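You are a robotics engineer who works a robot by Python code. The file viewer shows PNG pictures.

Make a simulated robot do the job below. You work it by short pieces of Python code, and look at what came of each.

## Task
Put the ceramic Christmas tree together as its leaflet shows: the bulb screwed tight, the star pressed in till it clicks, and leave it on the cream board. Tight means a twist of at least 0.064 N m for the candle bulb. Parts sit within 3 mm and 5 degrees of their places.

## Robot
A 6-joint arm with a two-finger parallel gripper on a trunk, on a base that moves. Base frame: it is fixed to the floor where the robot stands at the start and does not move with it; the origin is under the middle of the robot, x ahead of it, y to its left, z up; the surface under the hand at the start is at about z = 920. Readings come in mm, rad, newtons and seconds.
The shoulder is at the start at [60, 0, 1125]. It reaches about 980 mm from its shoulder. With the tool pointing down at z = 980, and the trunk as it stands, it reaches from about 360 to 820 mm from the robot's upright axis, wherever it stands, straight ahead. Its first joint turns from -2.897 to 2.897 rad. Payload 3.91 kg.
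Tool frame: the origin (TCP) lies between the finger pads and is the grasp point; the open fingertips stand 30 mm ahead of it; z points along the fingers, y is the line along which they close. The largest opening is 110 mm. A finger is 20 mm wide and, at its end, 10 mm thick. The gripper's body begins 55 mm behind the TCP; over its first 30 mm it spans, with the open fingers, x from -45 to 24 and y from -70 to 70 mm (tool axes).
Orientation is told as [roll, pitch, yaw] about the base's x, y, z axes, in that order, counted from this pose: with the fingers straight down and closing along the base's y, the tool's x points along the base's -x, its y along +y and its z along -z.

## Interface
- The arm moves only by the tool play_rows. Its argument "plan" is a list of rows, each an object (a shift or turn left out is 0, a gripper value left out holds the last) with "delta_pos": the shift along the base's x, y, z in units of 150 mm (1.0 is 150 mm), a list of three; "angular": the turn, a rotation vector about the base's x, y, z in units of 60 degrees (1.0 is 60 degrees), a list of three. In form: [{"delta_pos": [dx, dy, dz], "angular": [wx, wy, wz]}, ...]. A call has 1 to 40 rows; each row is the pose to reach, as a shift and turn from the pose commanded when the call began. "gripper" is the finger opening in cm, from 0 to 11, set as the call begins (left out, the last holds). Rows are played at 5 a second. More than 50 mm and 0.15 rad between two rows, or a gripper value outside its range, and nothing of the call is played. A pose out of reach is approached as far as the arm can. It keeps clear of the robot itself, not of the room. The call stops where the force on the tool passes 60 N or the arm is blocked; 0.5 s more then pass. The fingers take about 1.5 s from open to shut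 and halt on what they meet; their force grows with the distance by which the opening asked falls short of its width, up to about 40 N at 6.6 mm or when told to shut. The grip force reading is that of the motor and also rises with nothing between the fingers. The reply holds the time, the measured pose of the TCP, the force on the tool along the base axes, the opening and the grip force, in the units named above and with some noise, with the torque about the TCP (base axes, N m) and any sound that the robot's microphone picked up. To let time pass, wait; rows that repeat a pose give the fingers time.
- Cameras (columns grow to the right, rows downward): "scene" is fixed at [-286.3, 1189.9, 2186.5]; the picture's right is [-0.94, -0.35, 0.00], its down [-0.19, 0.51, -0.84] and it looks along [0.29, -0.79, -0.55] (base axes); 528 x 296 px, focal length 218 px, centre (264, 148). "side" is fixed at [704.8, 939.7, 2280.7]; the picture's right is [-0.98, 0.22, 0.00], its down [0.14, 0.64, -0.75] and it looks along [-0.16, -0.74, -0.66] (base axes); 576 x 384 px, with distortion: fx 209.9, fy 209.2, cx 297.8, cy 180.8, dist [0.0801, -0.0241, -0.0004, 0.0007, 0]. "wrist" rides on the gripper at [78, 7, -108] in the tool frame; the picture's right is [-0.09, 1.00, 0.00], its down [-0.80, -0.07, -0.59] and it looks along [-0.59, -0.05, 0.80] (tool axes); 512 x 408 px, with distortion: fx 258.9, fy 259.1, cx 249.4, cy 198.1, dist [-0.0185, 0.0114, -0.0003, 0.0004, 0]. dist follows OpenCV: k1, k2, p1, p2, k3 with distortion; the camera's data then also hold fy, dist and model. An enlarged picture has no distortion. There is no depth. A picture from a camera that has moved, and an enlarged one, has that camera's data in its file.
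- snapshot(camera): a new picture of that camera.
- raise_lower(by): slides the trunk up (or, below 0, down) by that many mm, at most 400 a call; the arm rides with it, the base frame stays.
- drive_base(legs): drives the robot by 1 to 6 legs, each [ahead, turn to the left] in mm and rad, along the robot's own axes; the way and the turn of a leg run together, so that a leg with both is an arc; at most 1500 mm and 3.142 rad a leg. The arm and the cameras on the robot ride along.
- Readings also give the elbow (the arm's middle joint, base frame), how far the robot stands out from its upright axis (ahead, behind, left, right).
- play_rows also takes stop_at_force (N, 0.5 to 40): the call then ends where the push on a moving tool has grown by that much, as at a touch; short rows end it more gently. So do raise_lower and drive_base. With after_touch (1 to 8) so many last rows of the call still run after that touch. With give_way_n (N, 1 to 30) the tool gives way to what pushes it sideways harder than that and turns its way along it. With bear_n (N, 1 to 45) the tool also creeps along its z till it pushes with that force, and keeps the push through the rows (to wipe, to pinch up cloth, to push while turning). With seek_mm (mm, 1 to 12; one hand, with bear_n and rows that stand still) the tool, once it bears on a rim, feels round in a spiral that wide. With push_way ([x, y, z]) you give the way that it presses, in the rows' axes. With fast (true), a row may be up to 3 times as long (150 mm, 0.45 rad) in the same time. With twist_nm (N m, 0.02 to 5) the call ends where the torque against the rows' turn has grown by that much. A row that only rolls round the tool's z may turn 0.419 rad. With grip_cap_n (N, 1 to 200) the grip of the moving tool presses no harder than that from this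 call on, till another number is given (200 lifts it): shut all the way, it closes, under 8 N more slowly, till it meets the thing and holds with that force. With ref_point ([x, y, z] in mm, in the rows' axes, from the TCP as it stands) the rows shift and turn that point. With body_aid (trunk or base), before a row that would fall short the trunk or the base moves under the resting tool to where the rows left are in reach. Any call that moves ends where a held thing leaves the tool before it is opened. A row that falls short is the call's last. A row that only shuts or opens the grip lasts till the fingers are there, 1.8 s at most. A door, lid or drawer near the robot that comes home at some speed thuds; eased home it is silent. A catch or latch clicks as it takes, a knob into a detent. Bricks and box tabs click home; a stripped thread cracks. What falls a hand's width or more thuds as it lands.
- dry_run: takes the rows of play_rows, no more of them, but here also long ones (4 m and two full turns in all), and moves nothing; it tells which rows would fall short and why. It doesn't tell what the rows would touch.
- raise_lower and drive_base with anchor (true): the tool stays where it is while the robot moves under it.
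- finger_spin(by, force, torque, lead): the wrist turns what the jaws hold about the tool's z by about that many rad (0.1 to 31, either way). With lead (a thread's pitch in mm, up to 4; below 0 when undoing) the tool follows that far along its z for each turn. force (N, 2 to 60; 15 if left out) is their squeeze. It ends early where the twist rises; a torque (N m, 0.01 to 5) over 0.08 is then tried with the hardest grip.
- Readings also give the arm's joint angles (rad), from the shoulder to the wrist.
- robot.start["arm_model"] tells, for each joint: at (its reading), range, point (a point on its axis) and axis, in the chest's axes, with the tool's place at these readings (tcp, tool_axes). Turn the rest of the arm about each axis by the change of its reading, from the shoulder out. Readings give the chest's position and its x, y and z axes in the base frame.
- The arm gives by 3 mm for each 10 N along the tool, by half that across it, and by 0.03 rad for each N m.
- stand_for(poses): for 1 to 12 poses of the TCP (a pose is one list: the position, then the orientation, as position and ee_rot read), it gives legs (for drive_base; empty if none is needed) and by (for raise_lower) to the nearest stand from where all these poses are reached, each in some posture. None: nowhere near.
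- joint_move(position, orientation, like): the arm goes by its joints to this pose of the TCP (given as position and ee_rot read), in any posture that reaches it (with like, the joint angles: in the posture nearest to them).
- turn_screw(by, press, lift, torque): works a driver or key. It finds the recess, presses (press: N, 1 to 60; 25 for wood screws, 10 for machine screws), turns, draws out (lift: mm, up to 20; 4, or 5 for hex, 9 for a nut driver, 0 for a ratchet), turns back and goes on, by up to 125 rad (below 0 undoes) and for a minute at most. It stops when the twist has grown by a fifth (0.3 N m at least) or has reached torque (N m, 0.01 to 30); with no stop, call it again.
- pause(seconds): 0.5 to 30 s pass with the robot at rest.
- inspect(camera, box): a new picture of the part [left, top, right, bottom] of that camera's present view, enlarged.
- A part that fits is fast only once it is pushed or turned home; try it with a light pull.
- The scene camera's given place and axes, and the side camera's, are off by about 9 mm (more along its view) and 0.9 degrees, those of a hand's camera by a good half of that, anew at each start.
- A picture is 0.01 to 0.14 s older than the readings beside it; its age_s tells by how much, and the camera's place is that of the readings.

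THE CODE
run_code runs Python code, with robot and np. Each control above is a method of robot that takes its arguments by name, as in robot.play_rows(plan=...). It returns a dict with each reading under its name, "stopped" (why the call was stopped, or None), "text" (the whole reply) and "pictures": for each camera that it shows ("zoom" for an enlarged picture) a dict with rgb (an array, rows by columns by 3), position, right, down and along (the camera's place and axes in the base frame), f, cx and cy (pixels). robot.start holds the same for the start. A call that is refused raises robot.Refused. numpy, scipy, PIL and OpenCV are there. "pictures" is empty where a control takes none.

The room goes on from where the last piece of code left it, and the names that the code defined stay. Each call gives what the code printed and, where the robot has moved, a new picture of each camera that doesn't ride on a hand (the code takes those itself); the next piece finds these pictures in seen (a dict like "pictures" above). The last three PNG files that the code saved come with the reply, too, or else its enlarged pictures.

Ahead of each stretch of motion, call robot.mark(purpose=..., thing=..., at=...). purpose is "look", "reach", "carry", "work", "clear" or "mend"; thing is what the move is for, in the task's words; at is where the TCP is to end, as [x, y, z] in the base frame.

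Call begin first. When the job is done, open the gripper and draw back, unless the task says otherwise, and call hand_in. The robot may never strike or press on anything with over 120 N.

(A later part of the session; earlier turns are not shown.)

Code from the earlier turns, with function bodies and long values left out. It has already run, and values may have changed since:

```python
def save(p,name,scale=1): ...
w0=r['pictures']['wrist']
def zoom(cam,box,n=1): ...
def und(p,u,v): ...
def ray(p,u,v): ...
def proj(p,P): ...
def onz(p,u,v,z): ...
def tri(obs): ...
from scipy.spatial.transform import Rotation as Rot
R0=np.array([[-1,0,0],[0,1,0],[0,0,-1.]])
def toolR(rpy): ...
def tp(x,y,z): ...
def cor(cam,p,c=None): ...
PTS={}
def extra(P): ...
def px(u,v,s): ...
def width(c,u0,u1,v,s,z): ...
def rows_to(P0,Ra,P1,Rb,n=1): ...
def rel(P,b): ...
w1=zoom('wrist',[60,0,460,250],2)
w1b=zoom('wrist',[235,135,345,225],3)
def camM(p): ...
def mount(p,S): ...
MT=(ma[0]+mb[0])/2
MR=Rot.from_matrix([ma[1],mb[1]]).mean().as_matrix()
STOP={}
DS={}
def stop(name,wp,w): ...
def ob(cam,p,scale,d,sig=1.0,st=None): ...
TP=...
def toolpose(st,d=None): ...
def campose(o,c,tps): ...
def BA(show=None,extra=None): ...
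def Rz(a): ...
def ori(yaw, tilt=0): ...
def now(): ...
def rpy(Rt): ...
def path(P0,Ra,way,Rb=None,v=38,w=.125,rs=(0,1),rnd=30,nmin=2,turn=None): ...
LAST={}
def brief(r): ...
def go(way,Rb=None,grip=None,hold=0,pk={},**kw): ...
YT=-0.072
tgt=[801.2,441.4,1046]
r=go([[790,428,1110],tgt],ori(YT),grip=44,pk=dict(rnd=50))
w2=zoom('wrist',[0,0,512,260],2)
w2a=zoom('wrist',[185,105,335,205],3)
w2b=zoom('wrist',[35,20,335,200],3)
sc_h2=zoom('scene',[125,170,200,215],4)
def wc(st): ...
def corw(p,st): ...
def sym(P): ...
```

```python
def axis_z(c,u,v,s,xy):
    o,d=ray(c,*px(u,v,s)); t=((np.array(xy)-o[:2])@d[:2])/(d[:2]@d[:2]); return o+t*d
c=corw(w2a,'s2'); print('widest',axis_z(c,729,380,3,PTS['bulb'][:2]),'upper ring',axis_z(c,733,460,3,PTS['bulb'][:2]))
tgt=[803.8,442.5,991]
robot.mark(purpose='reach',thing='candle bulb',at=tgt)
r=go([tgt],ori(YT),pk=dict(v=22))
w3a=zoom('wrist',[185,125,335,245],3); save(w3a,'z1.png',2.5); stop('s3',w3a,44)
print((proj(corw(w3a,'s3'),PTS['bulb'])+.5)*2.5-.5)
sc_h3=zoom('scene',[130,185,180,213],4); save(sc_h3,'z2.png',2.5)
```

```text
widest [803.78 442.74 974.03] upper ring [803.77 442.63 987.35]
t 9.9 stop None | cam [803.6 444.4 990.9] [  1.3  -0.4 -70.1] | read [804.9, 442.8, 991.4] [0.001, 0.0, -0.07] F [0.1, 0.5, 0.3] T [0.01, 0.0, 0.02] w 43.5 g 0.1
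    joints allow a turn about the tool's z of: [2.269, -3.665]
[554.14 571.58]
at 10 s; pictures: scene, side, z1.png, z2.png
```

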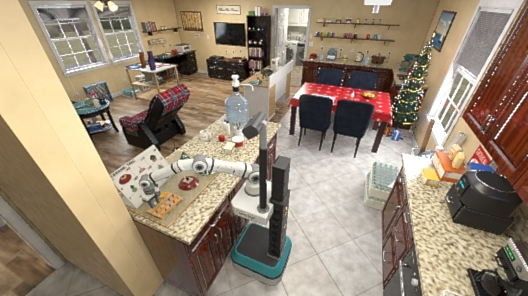

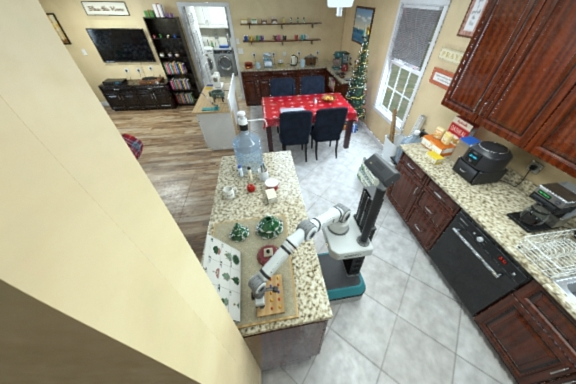

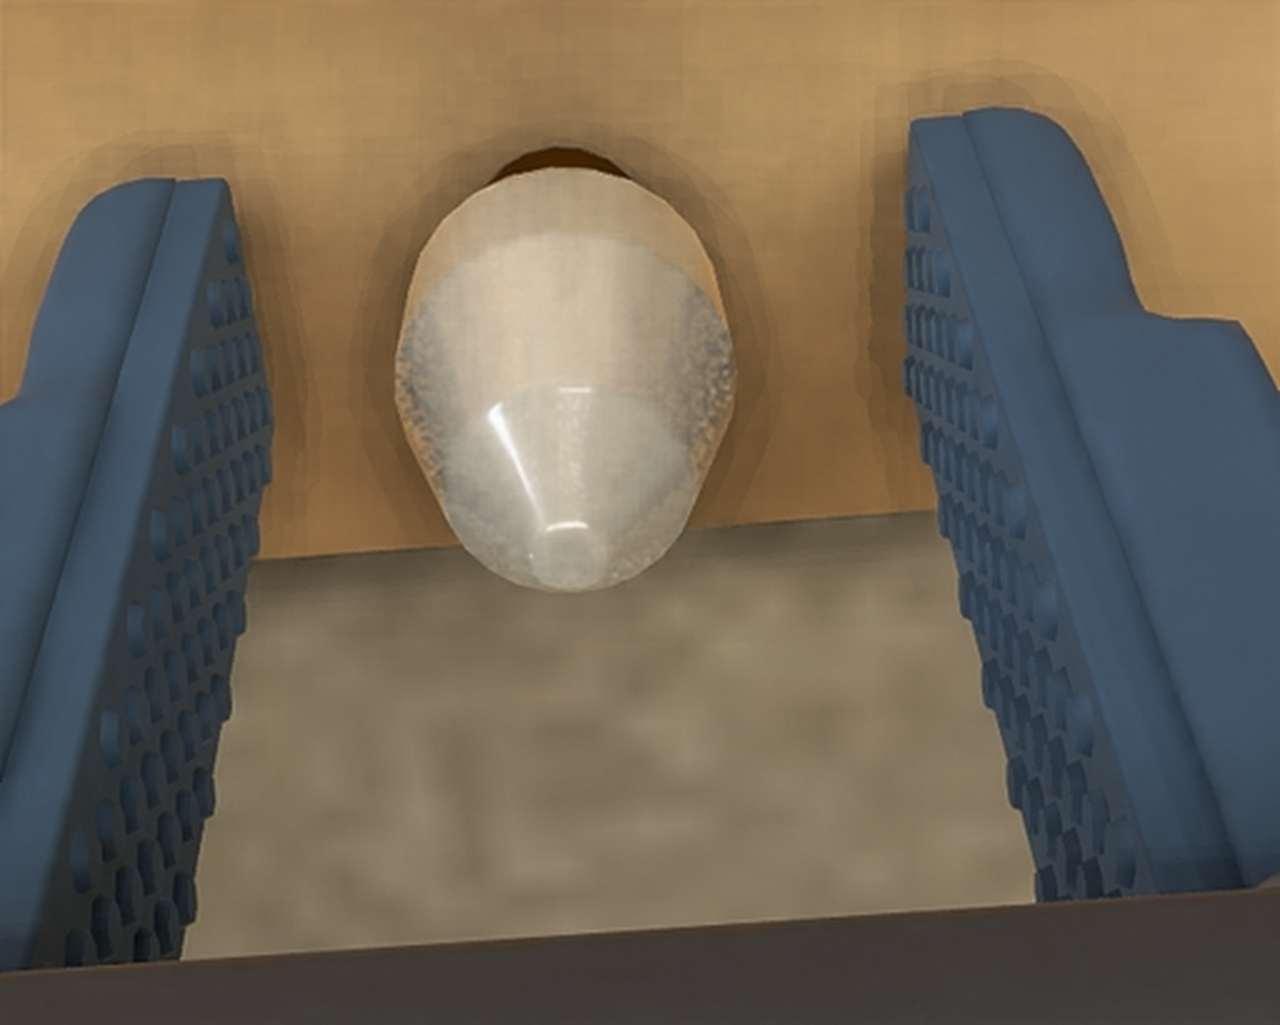

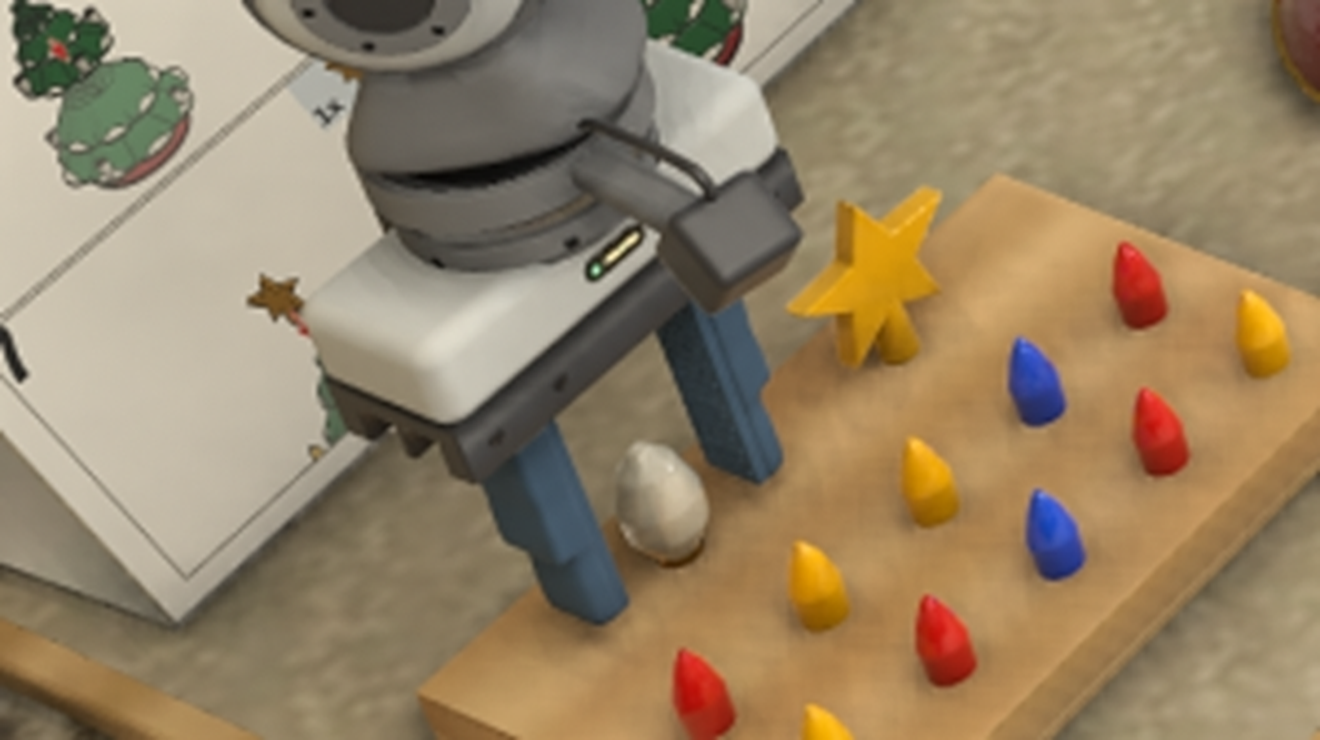

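```python
MT=np.array([77.8,6.8,-108.4])
class Trk:
    def __init__(s): s.segs=[]; s.new()
    def new(s): s.segs.append([]); s.c=np.zeros(3)
    def add(s,read,cam): s.segs[-1].append((s.c.copy(),(np.array(read)+np.array(cam))/2))
    def off(s,i=-1): return np.mean([m-c for c,m in s.segs[i]],0)
    def pos(s): return s.c+s.off()
TK=Trk()
TK.add([551.4,122.5,1223.4],[552.0,123.4,1223.0]); TK.c=TK.c+[249.19,317.97,-177]
TK.add([801.8,439.8,1045.8],[801.4,439.8,1046.5]); TK.c=TK.c+[2.4,2.7,-55.5]
TK.add([804.9,442.8,991.4],[803.6,444.4,990.9])
for i,s in enumerate(['s1','s2','s3']): STOP[s]=(TK.segs[0][i][0]+TK.off(),STOP[s][1],STOP[s][2]); DS[s]=np.zeros(6)
STOP['s0']=(np.array([418.9,94.8,1223.2]),STOP['s0'][1],110)
CUR=dict(R=now()[1])
def after(r,rows=None,reset=False):
    P,Rt=now()
    if reset or r['stopped']: TK.new()
    elif rows: TK.c=TK.c+np.array(rows[-1]['delta_pos'])*150
    TK.add(r['position'],P)
    CUR['R']=Rot.from_matrix([Rt,toolR(r['ee_rot'])]).mean().as_matrix()
    brief(r); print('    est',TK.pos().round(2)); return r
def go(way,Rb=None,grip=None,hold=0,pk={},reset=False,**kw):
    rows=path(TK.pos(),CUR['R'],way,Rb,**pk); rows+=[rows[-1]]*hold
    if grip is not None: kw['gripper']=grip/10
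    return after(robot.play_rows(plan=rows,**kw),rows,reset)
def grip(w,n=1,**kw):
    rows=[dict(delta_pos=[0,0,0],angular=[0,0,0])]*n
    return after(robot.play_rows(plan=rows,gripper=w/10,**kw),rows)
def stop(name,w): STOP[name]=(TK.pos(),CUR['R'],w); DS[name]=np.zeros(6)
ob('wrist',w3a,2.5,{'bulb':(568,556),'@f1':(226,179),'@f3':(912,120)},1.2,'s3')
ob('scene',sc_h3,2.5,{'@f1':(761,485),'@f2':(712,463),'@f3':(628,605)},1.3,'s3')
BA(['bulb','sock','@f1','R1','R4','t1'],sym)
P,Rt=toolpose('s3'); print('tool',P,'bulb in tool',Rt.T@(PTS['bulb']-P))
```

```text
scene [ 5.68  2.08 -0.93] [-0.94  0.6   0.2 ]
side [  0.18   1.38 -13.38] [0.17 0.28 0.48]
wrist [-2.45  3.07  6.81] [-0.42  0.23  0.17]
{'s0': ([-0.1, 0.0, 0.0], [-0.1, -0.4, 0.0]), 's1': ([0.2, 0.1, -0.0], [0.7, -0.2, 0.2]), 's2': ([-0.3, -0.5, -0.1], [-0.4, 0.3, -0.3]), 's3': ([0.1, 0.4, 0.0], [0.0, 0.0, -0.1])}
bulb [803.89 442.62 993.88] sd [0.9 0.4 1.6] [0.5, 0.7, 0.7, 0.4]
sock [734.02 151.15 995.85] sd [0.7 0.7 1.1] [0.2, 0.7, 0.6]
@f1 [ 9.48  0.65 29.98] sd [0.2 0.2 0.3] [0.7, 0.1, 0.6, 0.3, 0.3]
R1 [742.26 327.04 980.13] sd [0.6 0.8 1. ] [0.1, 0.3, 0.1]
R4 [754.36 487.38 980.13] sd [0.6 0.5 1. ] [0.7, 0.8, 0.1]
t1 [820.5  295.71 951.34] sd [0.8 0.8 1. ] [0.7, 0.6, 0.6, 0.2]
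tool [803.98 443.6  990.86] bulb in tool [ 0.02 -0.98 -3.02]
at 10 s; pictures: none, as the robot has not moved
```

```python
robot.mark(purpose='reach',thing='candle bulb',at=[803.9,442.6,991])
P=TK.pos()
rows=[dict(delta_pos=[-0.05/150,-0.9/150,0],angular=[0,0,0])]*7
r=after(robot.play_rows(plan=rows,gripper=0,grip_cap_n=15),rows)
w3b=zoom('wrist',[185,125,335,245],2); save(w3b,'z1.png',2.5); stop('s4',r['width'])
if 18<r['width']<25:
    tgt=[734,151.2,1070]
    robot.mark(purpose='carry',thing='candle bulb',at=tgt)
    P=TK.pos()
    r=go([[P[0],P[1],1095],[745,200,1095],tgt],ori(YT),pk=dict(v=34,rnd=35))
    stop('s5',r['width'])
    w5=zoom('wrist',[185,95,335,215],2); save(w5,'z2.png',2.5)
    sc5=zoom('scene',[165,164,215,192],4); save(sc5,'z3.png',3)
```

```text
t 13.6 stop None | cam [805.  442.4 991.5] [  0.7   4.4 -70.6] | read [804.5, 442.4, 991.0] [0.001, 0.003, -0.073] F [-0.3, 0.3, 0.4] T [0.0, -0.02, -0.04] w 20.5 g 11.7
    mean force: [-0.26, -0.12, 0.94]
    joints allow a turn about the tool's z of: [2.269, -3.665]
    est [804.03 442.36 990.93]
t 17.1 stop None | cam [ 735.7  151.2 1070.6] [ -3.7  -6.9 -75.4] | read [734.0, 152.6, 1070.9] [-0.003, -0.006, -0.076] F [0.5, -0.3, -0.5] T [0.02, 0.01, 0.03] w 20.5 g 12.3
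    joints allow a turn about the tool's z of: [2.618, -3.142]
    est [ 734.17  151.34 1070.15]
at 17 s; pictures: scene, side, z1.png, z2.png, z3.png
```

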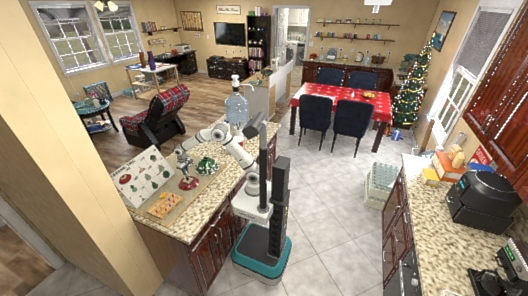

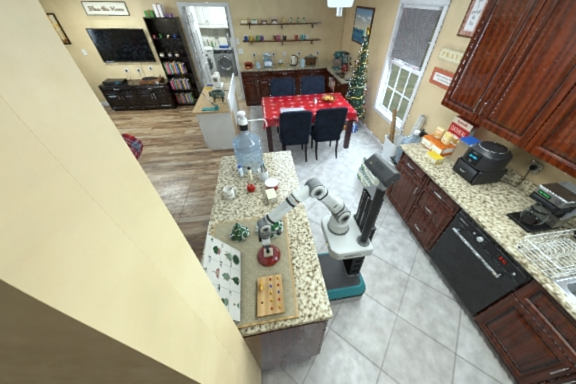

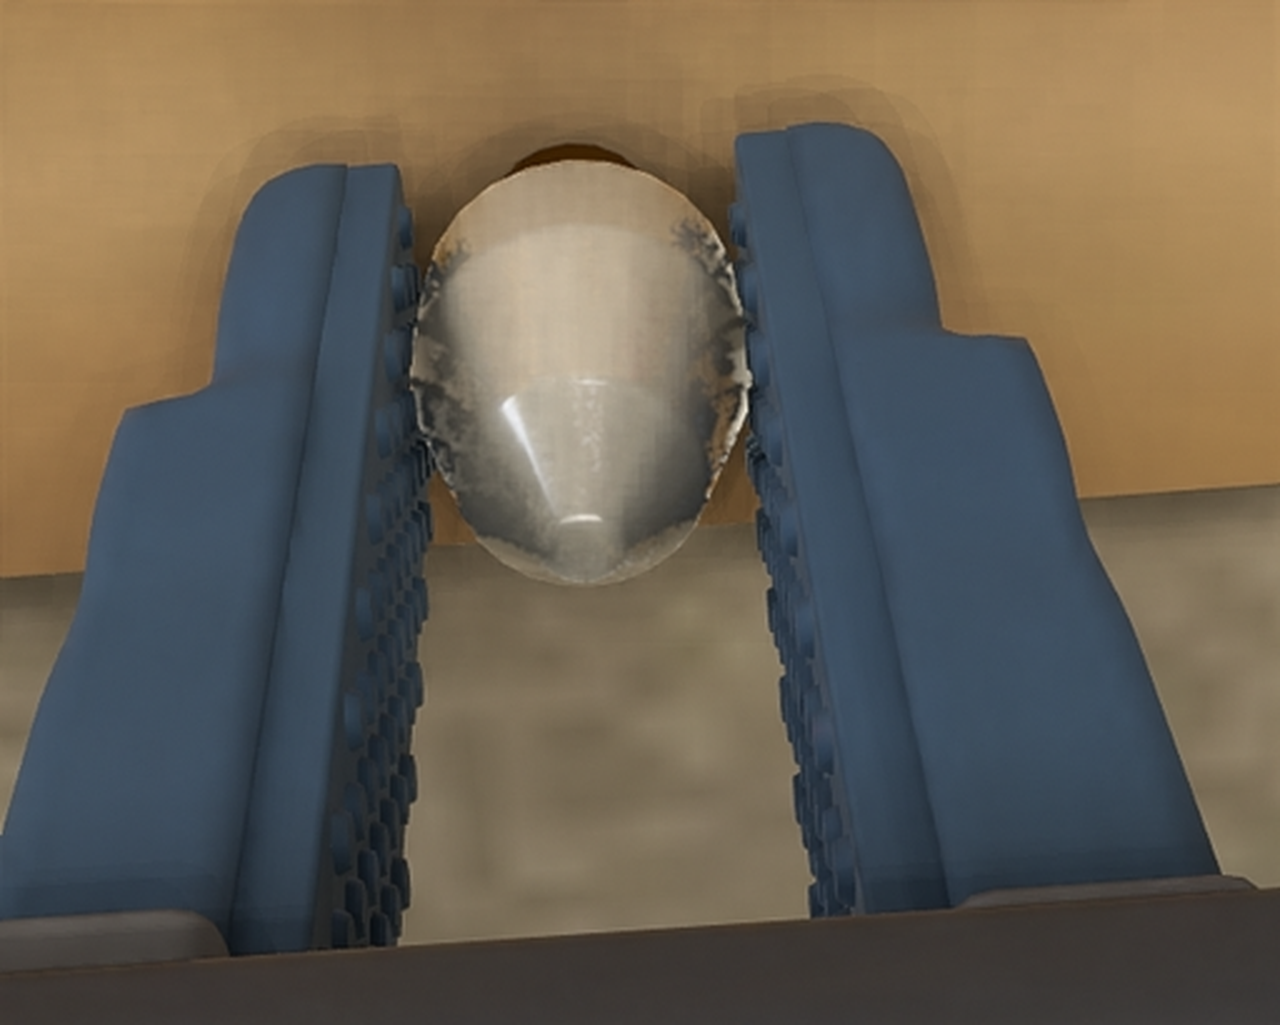

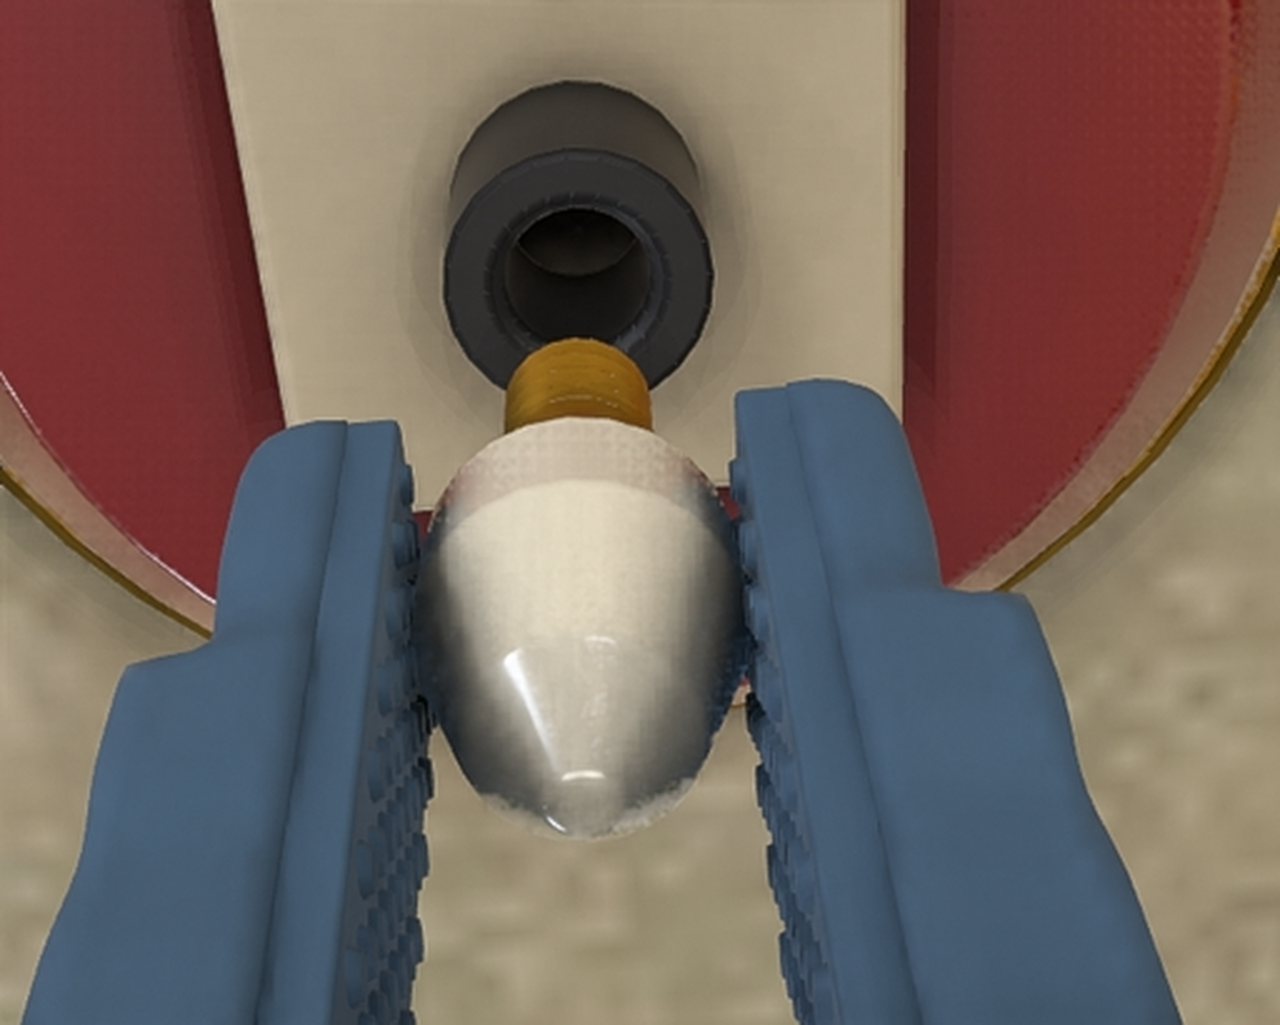

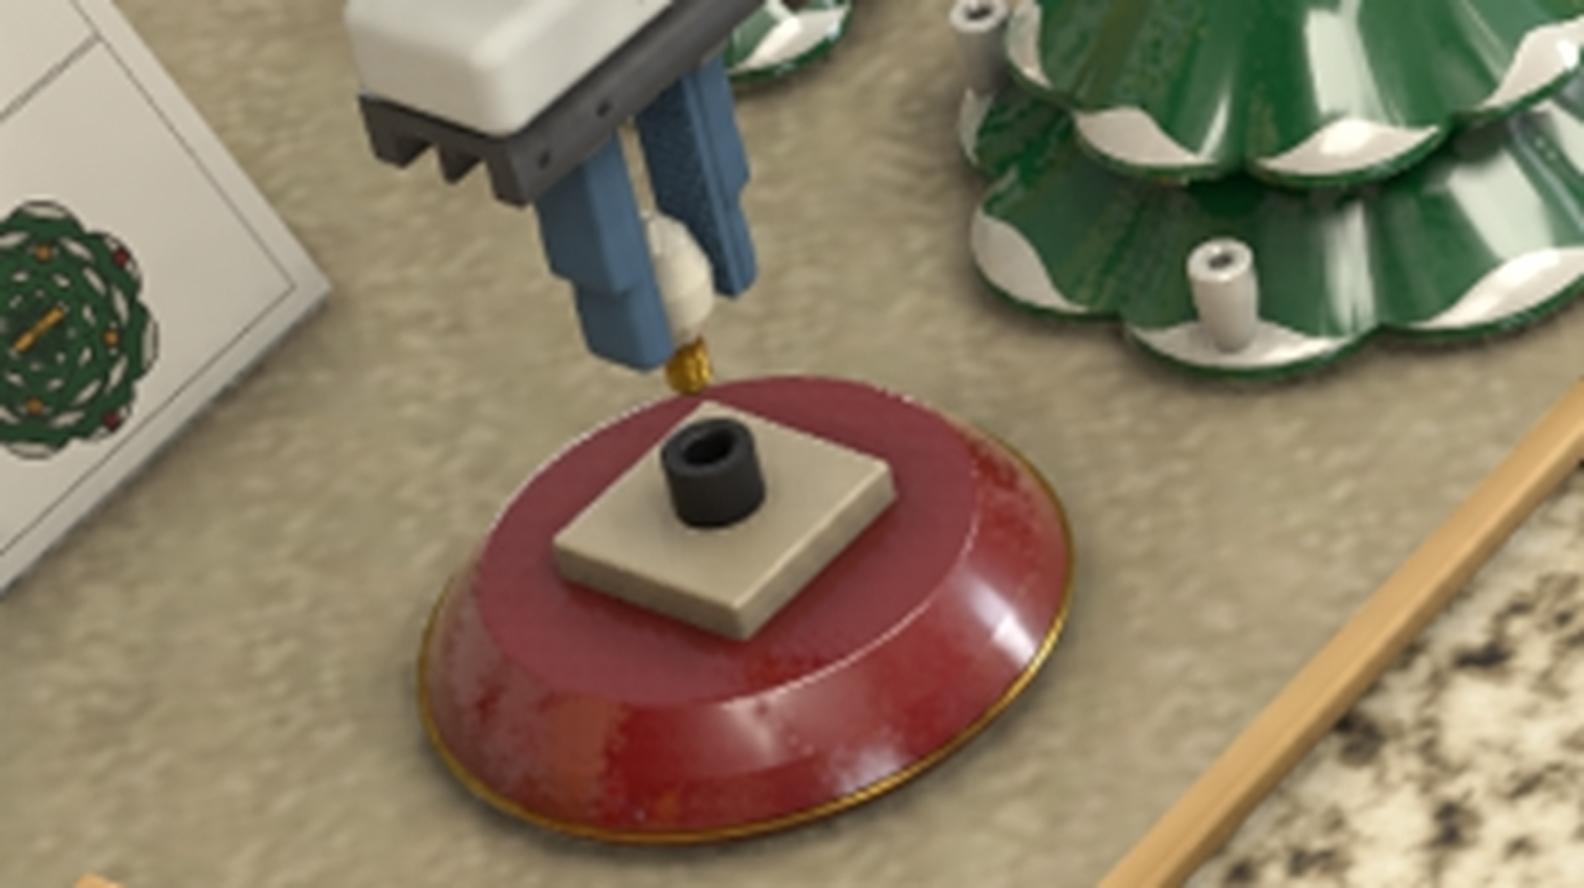

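```python
w5b=zoom('wrist',[120,20,400,244],2); save(w5b,'z1.png',3)
sd5=zoom('side',[244,222,300,262],4); save(sd5,'z2.png',2.5)
for n in ['sock','p1','p2','p3','p4']: print(n,(proj(corw(w5b,'s5'),PTS[n])+.5)*3-.5,(proj(corw(w5,'s5'),PTS[n])+.5)*2.5-.5)
for s in STOP: print(s,STOP[s][0],rpy(STOP[s][1])*1000)
```

```text
sock [723.89 592.49] [569.5  278.12]
p1 [549.85 745.78] [297.84 517.38]
p2 [478.64 344.49] [ 186.69 -108.98]
p3 [933.56 294.6 ] [ 896.76 -186.85]
p4 [933.34 711.01] [896.42 463.11]
s0 [ 418.9   94.8 1223.2] [-0.35  1.08  0.15]
s1 [ 552.26  122.57 1223.33] [ -2.65  -0.09 -61.15]
s2 [ 801.45  440.54 1046.33] [  2.25  -0.62 -70.17]
s3 [803.85 443.24 990.83] [  1.34  -0.35 -70.14]
s4 [804.03 442.36 990.93] [  0.87   3.71 -71.82]
s5 [ 734.17  151.34 1070.15] [ -3.35  -6.43 -75.69]
at 17 s; pictures: z1.png, z2.png
```

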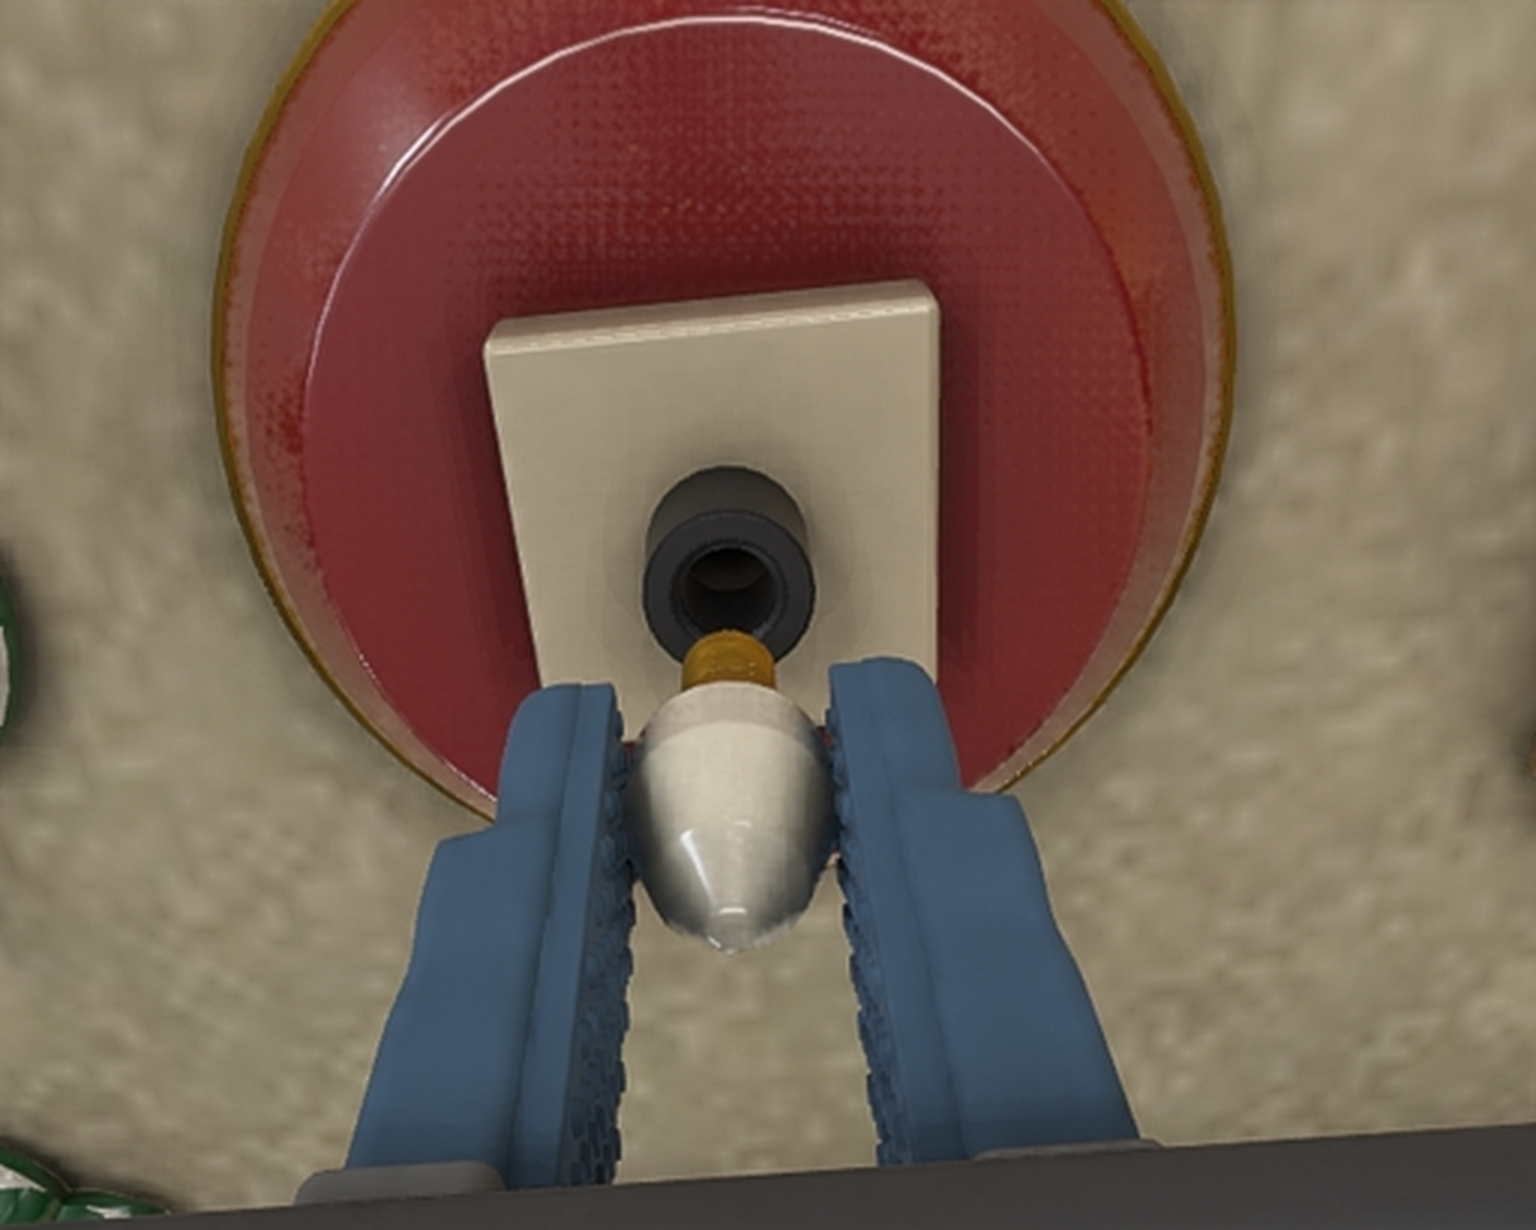

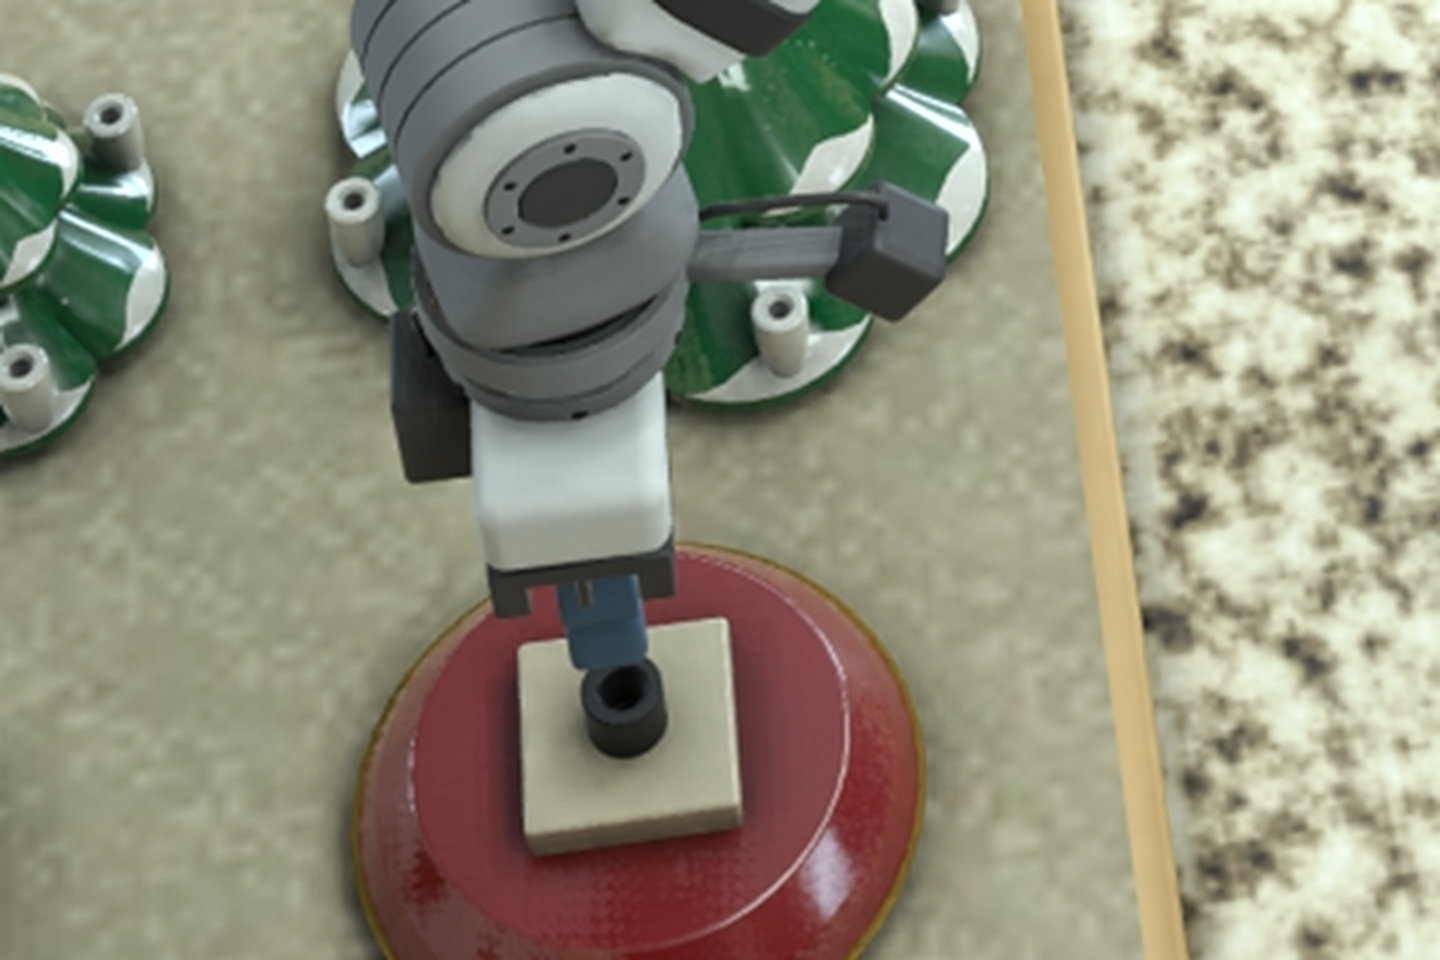

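```python
class RTrk:
    def __init__(s): s.new()
    def new(s): s.l=[]; s.c=np.eye(3)
    def add(s,Rm): s.l.append((s.c.copy(),Rm))
    def turn(s,rv): s.c=Rot.from_rotvec(rv).as_matrix()@s.c
    def off(s): return Rot.from_matrix([c.T@m for c,m in s.l]).mean().as_matrix()
    def rot(s): return s.c@s.off()
RK=RTrk(); RK.add(STOP['s1'][1])
for a,b,moved in (('s1','s2',1),('s2','s3',1),('s3','s4',0),('s4','s5',1)):
    if moved: RK.turn(Rot.from_matrix(ori(YT)@STOP[a][1].T).as_rotvec())
    RK.add(STOP[b][1])
for i,s in enumerate(['s1','s2','s3','s4','s5']):
    Rn=RK.l[i][0]@RK.off(); print(s,(rpy(Rn)*1000),(rpy(STOP[s][1])*1000),TK.segs[0][i][0]+TK.off()-TK.segs[0][i][1]); STOP[s]=(TK.segs[0][i][0]+TK.off(),Rn,STOP[s][2])
def after(r,rows=None,reset=False):
    P,Rt=now()
    if reset or r['stopped']: TK.new(); RK.new()
    elif rows: TK.c=TK.c+np.array(rows[-1]['delta_pos'])*150; RK.turn(np.array(rows[-1]['angular'])*np.pi/3)
    TK.add(r['position'],P); RK.add(Rot.from_matrix([Rt,toolR(r['ee_rot'])]).mean().as_matrix()); CUR['R']=RK.rot()
    brief(r); print('    est',TK.pos().round(2),(rpy(CUR['R'])*1000).round(1)); return r
CUR['R']=RK.rot()
ob('wrist',w5,2.5,{'sock':(579,275)},1,'s5'); ob('wrist',w5b,3,{'p2':(486,349),'p3':(937,302)},1.5,'s5')
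ob('scene',sc5,3,{'@f1':(734,298),'@f3':(673,352)},1.5,'s5')
BA(['bulb','sock','@f1','p2','p3','R1','R4','t1'],sym)
P,Rt=toolpose('s5'); print('tool',P,'sock in tool',Rt.T@(PTS['sock']-P))
def toolcam(p):
    q=dict(p); q['position']=MT; q['right'],q['down'],q['along']=MR.T; return cor('wrist',q)
def ontool(p,u,v,s,ax,val):
    o,d=ray(toolcam(p),*px(u,v,s)); return o+d*(val-o[ax])/d[ax]
print('tip',ontool(w5,584,806,2.5,2,-3.0),'cap near edge',[ontool(w5,579,338,2.5,0,x) for x in (4,5,6)], 'cap w',ontool(w5,504,420,2.5,2,45),ontool(w5,652,410,2.5,2,45))
c=cor('scene',sc5); print('cap bottom',axis_z(c,691,377,3,P[:2]))
```

```text
s1 [ -0.91  -0.45 -59.98] [ -2.65  -0.09 -61.15] [ 0.96 -0.22  0.38]
s2 [  1.74  -0.36 -70.83] [  2.25  -0.62 -70.17] [0.25 0.9  0.43]
s3 [ -0.51   0.25 -72.66] [  1.34  -0.35 -70.14] [-0.   -0.2  -0.07]
s4 [ -0.51   0.25 -72.66] [  0.87   3.71 -71.82] [-0.53  0.08 -0.15]
s5 [ -1.37  -3.46 -72.84] [ -3.35  -6.43 -75.69] [-0.67 -0.56 -0.58]
scene [ 5.74  1.78 -0.48] [-0.97  0.59  0.25]
side [ -0.83   0.96 -13.03] [0.14 0.32 0.48]
wrist [-2.43  3.27  6.62] [-0.36  0.22  0.19]
{'s1': ([0.1, 0.1, -0.1], [0.4, -0.2, -0.0]), 's2': ([-0.3, -0.4, -0.1], [-0.2, 0.3, -0.3]), 's3': ([0.1, 0.4, 0.0], [0.0, 0.0, -0.1]), 's5': ([0.1, -0.1, 0.1], [-0.2, 0.0, 0.0])}
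bulb [803.95 442.86 994.67] sd [0.9 0.4 1.5] [0.6, 0.6, 0.7, 0.4]
sock [733.56 151.96 996.53] sd [0.6 0.4 1. ] [0.3, 1.4, 0.2, 0.7]
@f1 [ 9.48  0.69 29.98] sd [0.2 0.2 0.3] [0.8, 0.0, 0.6, 0.2, 0.2, 0.3]
p2 [703.06 124.33 976.99] sd [0.6 0.6 0.9] [0.4, 1.3, 0.4, 0.7]
p3 [706.92 183.6  976.83] sd [0.6 0.5 0.9] [1.2, 0.4, 0.2, 0.8]
R1 [742.31 327.43 980.78] sd [0.6 0.8 1. ] [0.1, 0.4, 0.1]
R4 [754.57 487.63 980.78] sd [0.6 0.5 1. ] [0.7, 0.9, 0.1]
t1 [820.39 296.17 952.02] sd [0.7 0.7 0.9] [0.6, 0.7, 0.7, 0.3]
tool [ 734.25  151.21 1070.2 ] sock in tool [ 1.    0.82 73.66]
tip [ 0.3  -0.11 -3.  ] cap near edge [array([ 4.  ,  0.8 , 53.78]), array([ 5.  ,  0.85, 51.42]), array([ 6.  ,  0.89, 49.07])] cap w [ 1.89 -5.05 45.  ] [ 1.68  5.85 45.  ]
cap bottom [ 734.48  151.44 1019.08]
at 17 s; pictures: none, as the robot has not moved
```

```python
def descend(xy,z_fast,z_end,step=1.5,Rb=None,f=3,nfast=None,**kw):
    P=TK.pos(); Ra=CUR['R']; Rb=Ra if Rb is None else Rb; rv=Rot.from_matrix(Rb@Ra.T).as_rotvec()/(np.pi/3)
    n=nfast or max(2,int(np.ceil((P[2]-z_fast)/5))); rows=[]
    for i in range(1,n+1):
        t=min(1,i/max(1,n-1)); p=np.r_[(np.array(xy)-P[:2])*t,(z_fast-P[2])*i/n]
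        rows.append(dict(delta_pos=[float(x) for x in p/150],angular=[float(x) for x in rv*t]))
    m=int(np.ceil((z_fast-z_end)/step))
    for i in range(1,m+1):
        p=np.r_[np.array(xy)-P[:2],z_fast+(z_end-z_fast)*i/m-P[2]]
        rows.append(dict(delta_pos=[float(x) for x in p/150],angular=[float(x) for x in rv]))
    return after(robot.play_rows(plan=rows,stop_at_force=f,**kw),rows)
robot.mark(purpose='carry',thing='candle bulb',at=[733.6,151.7,1038])
r=descend([733.6,151.7],1050,1031,1.4,ori(YT))
w6=zoom('wrist',[185,95,335,215],2); save(w6,'z1.png',2.5)
sc6=zoom('scene',[165,164,215,192],4); save(sc6,'z2.png',3)
```

```text
t 19.8 stop stopped in row 11: the force on the tool changed by as much as was asked; the commanded pose now lies on the row's line, as far along as the tool got | cam [ 734.3  152.  1041.8] [ -0.1   3.4 -72.3] | read [734.5, 152.4, 1042.2] [0.001, 0.004, -0.077] F [1.6, 1.2, -1.9] T [-0.01, -0.04, 0.03] w 20.5 g 12.0
    joints allow a turn about the tool's z of: [2.618, -3.142]
    stopped in row 11: the force on the tool changed by as much as was asked; the commanded pose now lies on the row's line, as far along as the tool got
    est [ 734.42  152.21 1042.02] [  0.4   3.7 -74.6]
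at 20 s; pictures: scene, side, z1.png, z2.png
```

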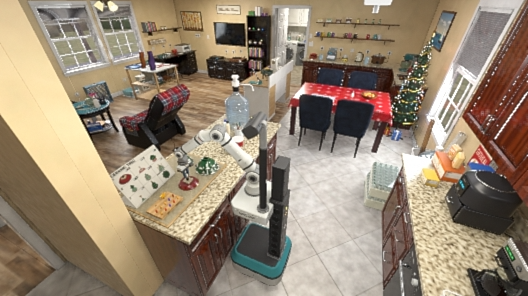

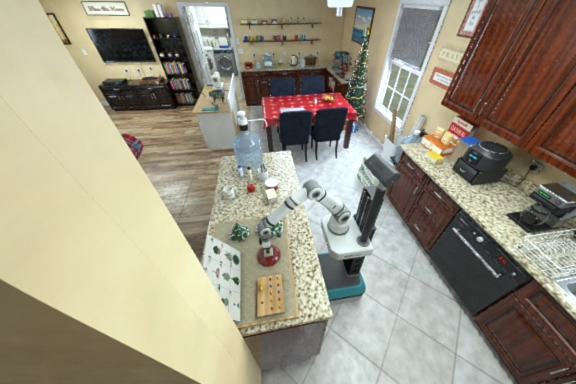

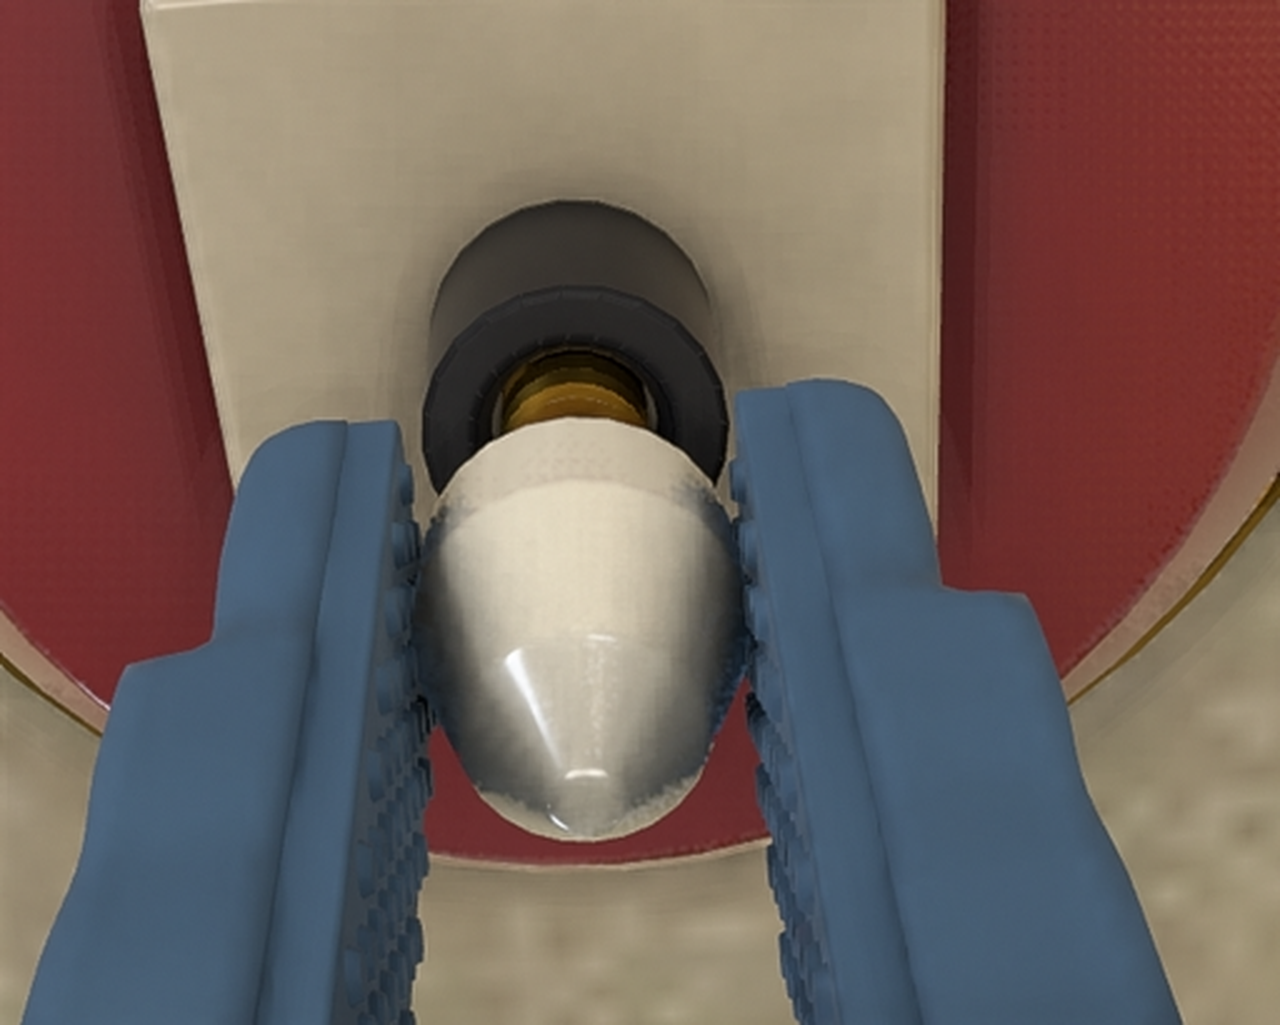

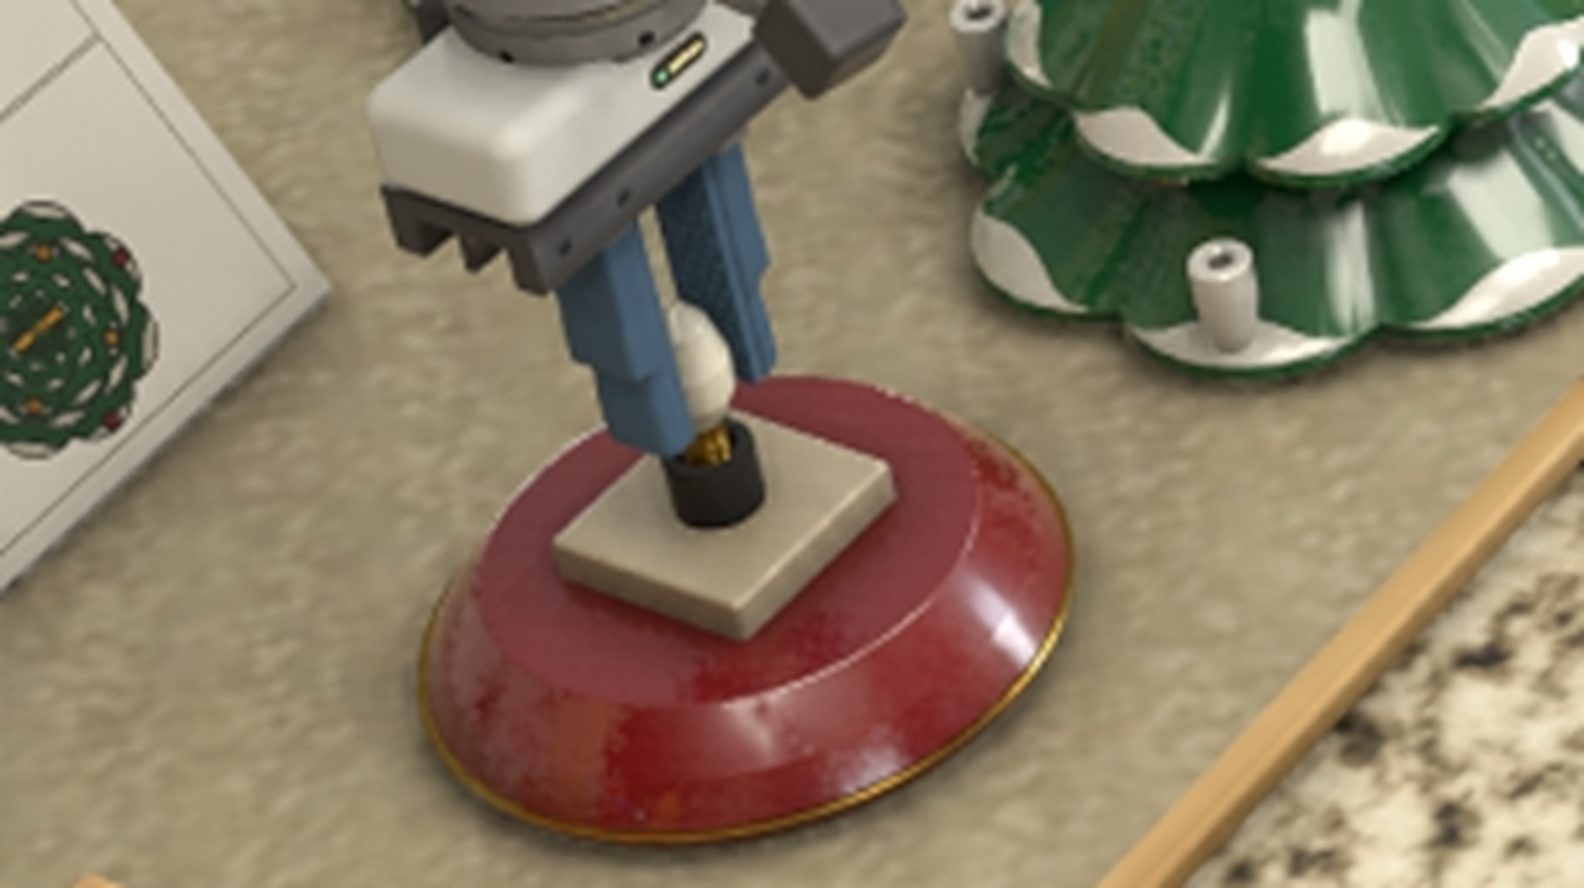

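```python
robot.mark(purpose='work',thing='candle bulb',at=[733.8,151.8,1035])
r=after(robot.finger_spin(by=22,force=15,torque=0.08,lead=2.5),reset=True)
print(r['joint angles'])
w7=zoom('wrist',[185,95,335,215],2); save(w7,'z1.png',2.5)
sc7=zoom('scene',[165,164,215,192],4); save(sc7,'z2.png',3)
```

```text
t 79.1 stop None | cam [ 733.1  152.2 1035.4] [   -4.6     8.9 -2351.3] | read [733.8, 151.5, 1035.7] [-0.004, 0.008, -2.35] F [-0.5, 0.5, 0.1] T [0.0, -0.02, -0.02] w 32.8 g 0.0
    mean force: [0.03, 0.01, -0.07]
    fingers rolled: 17.977
    strokes: 7
    est [ 733.43  151.87 1035.57] [   -4.3     8.5 -2350.6]
[-0.243, 0.559, 0.0, 1.695, 0.01, 0.885, 2.525]
at 79 s; pictures: scene, side, z1.png, z2.png
```

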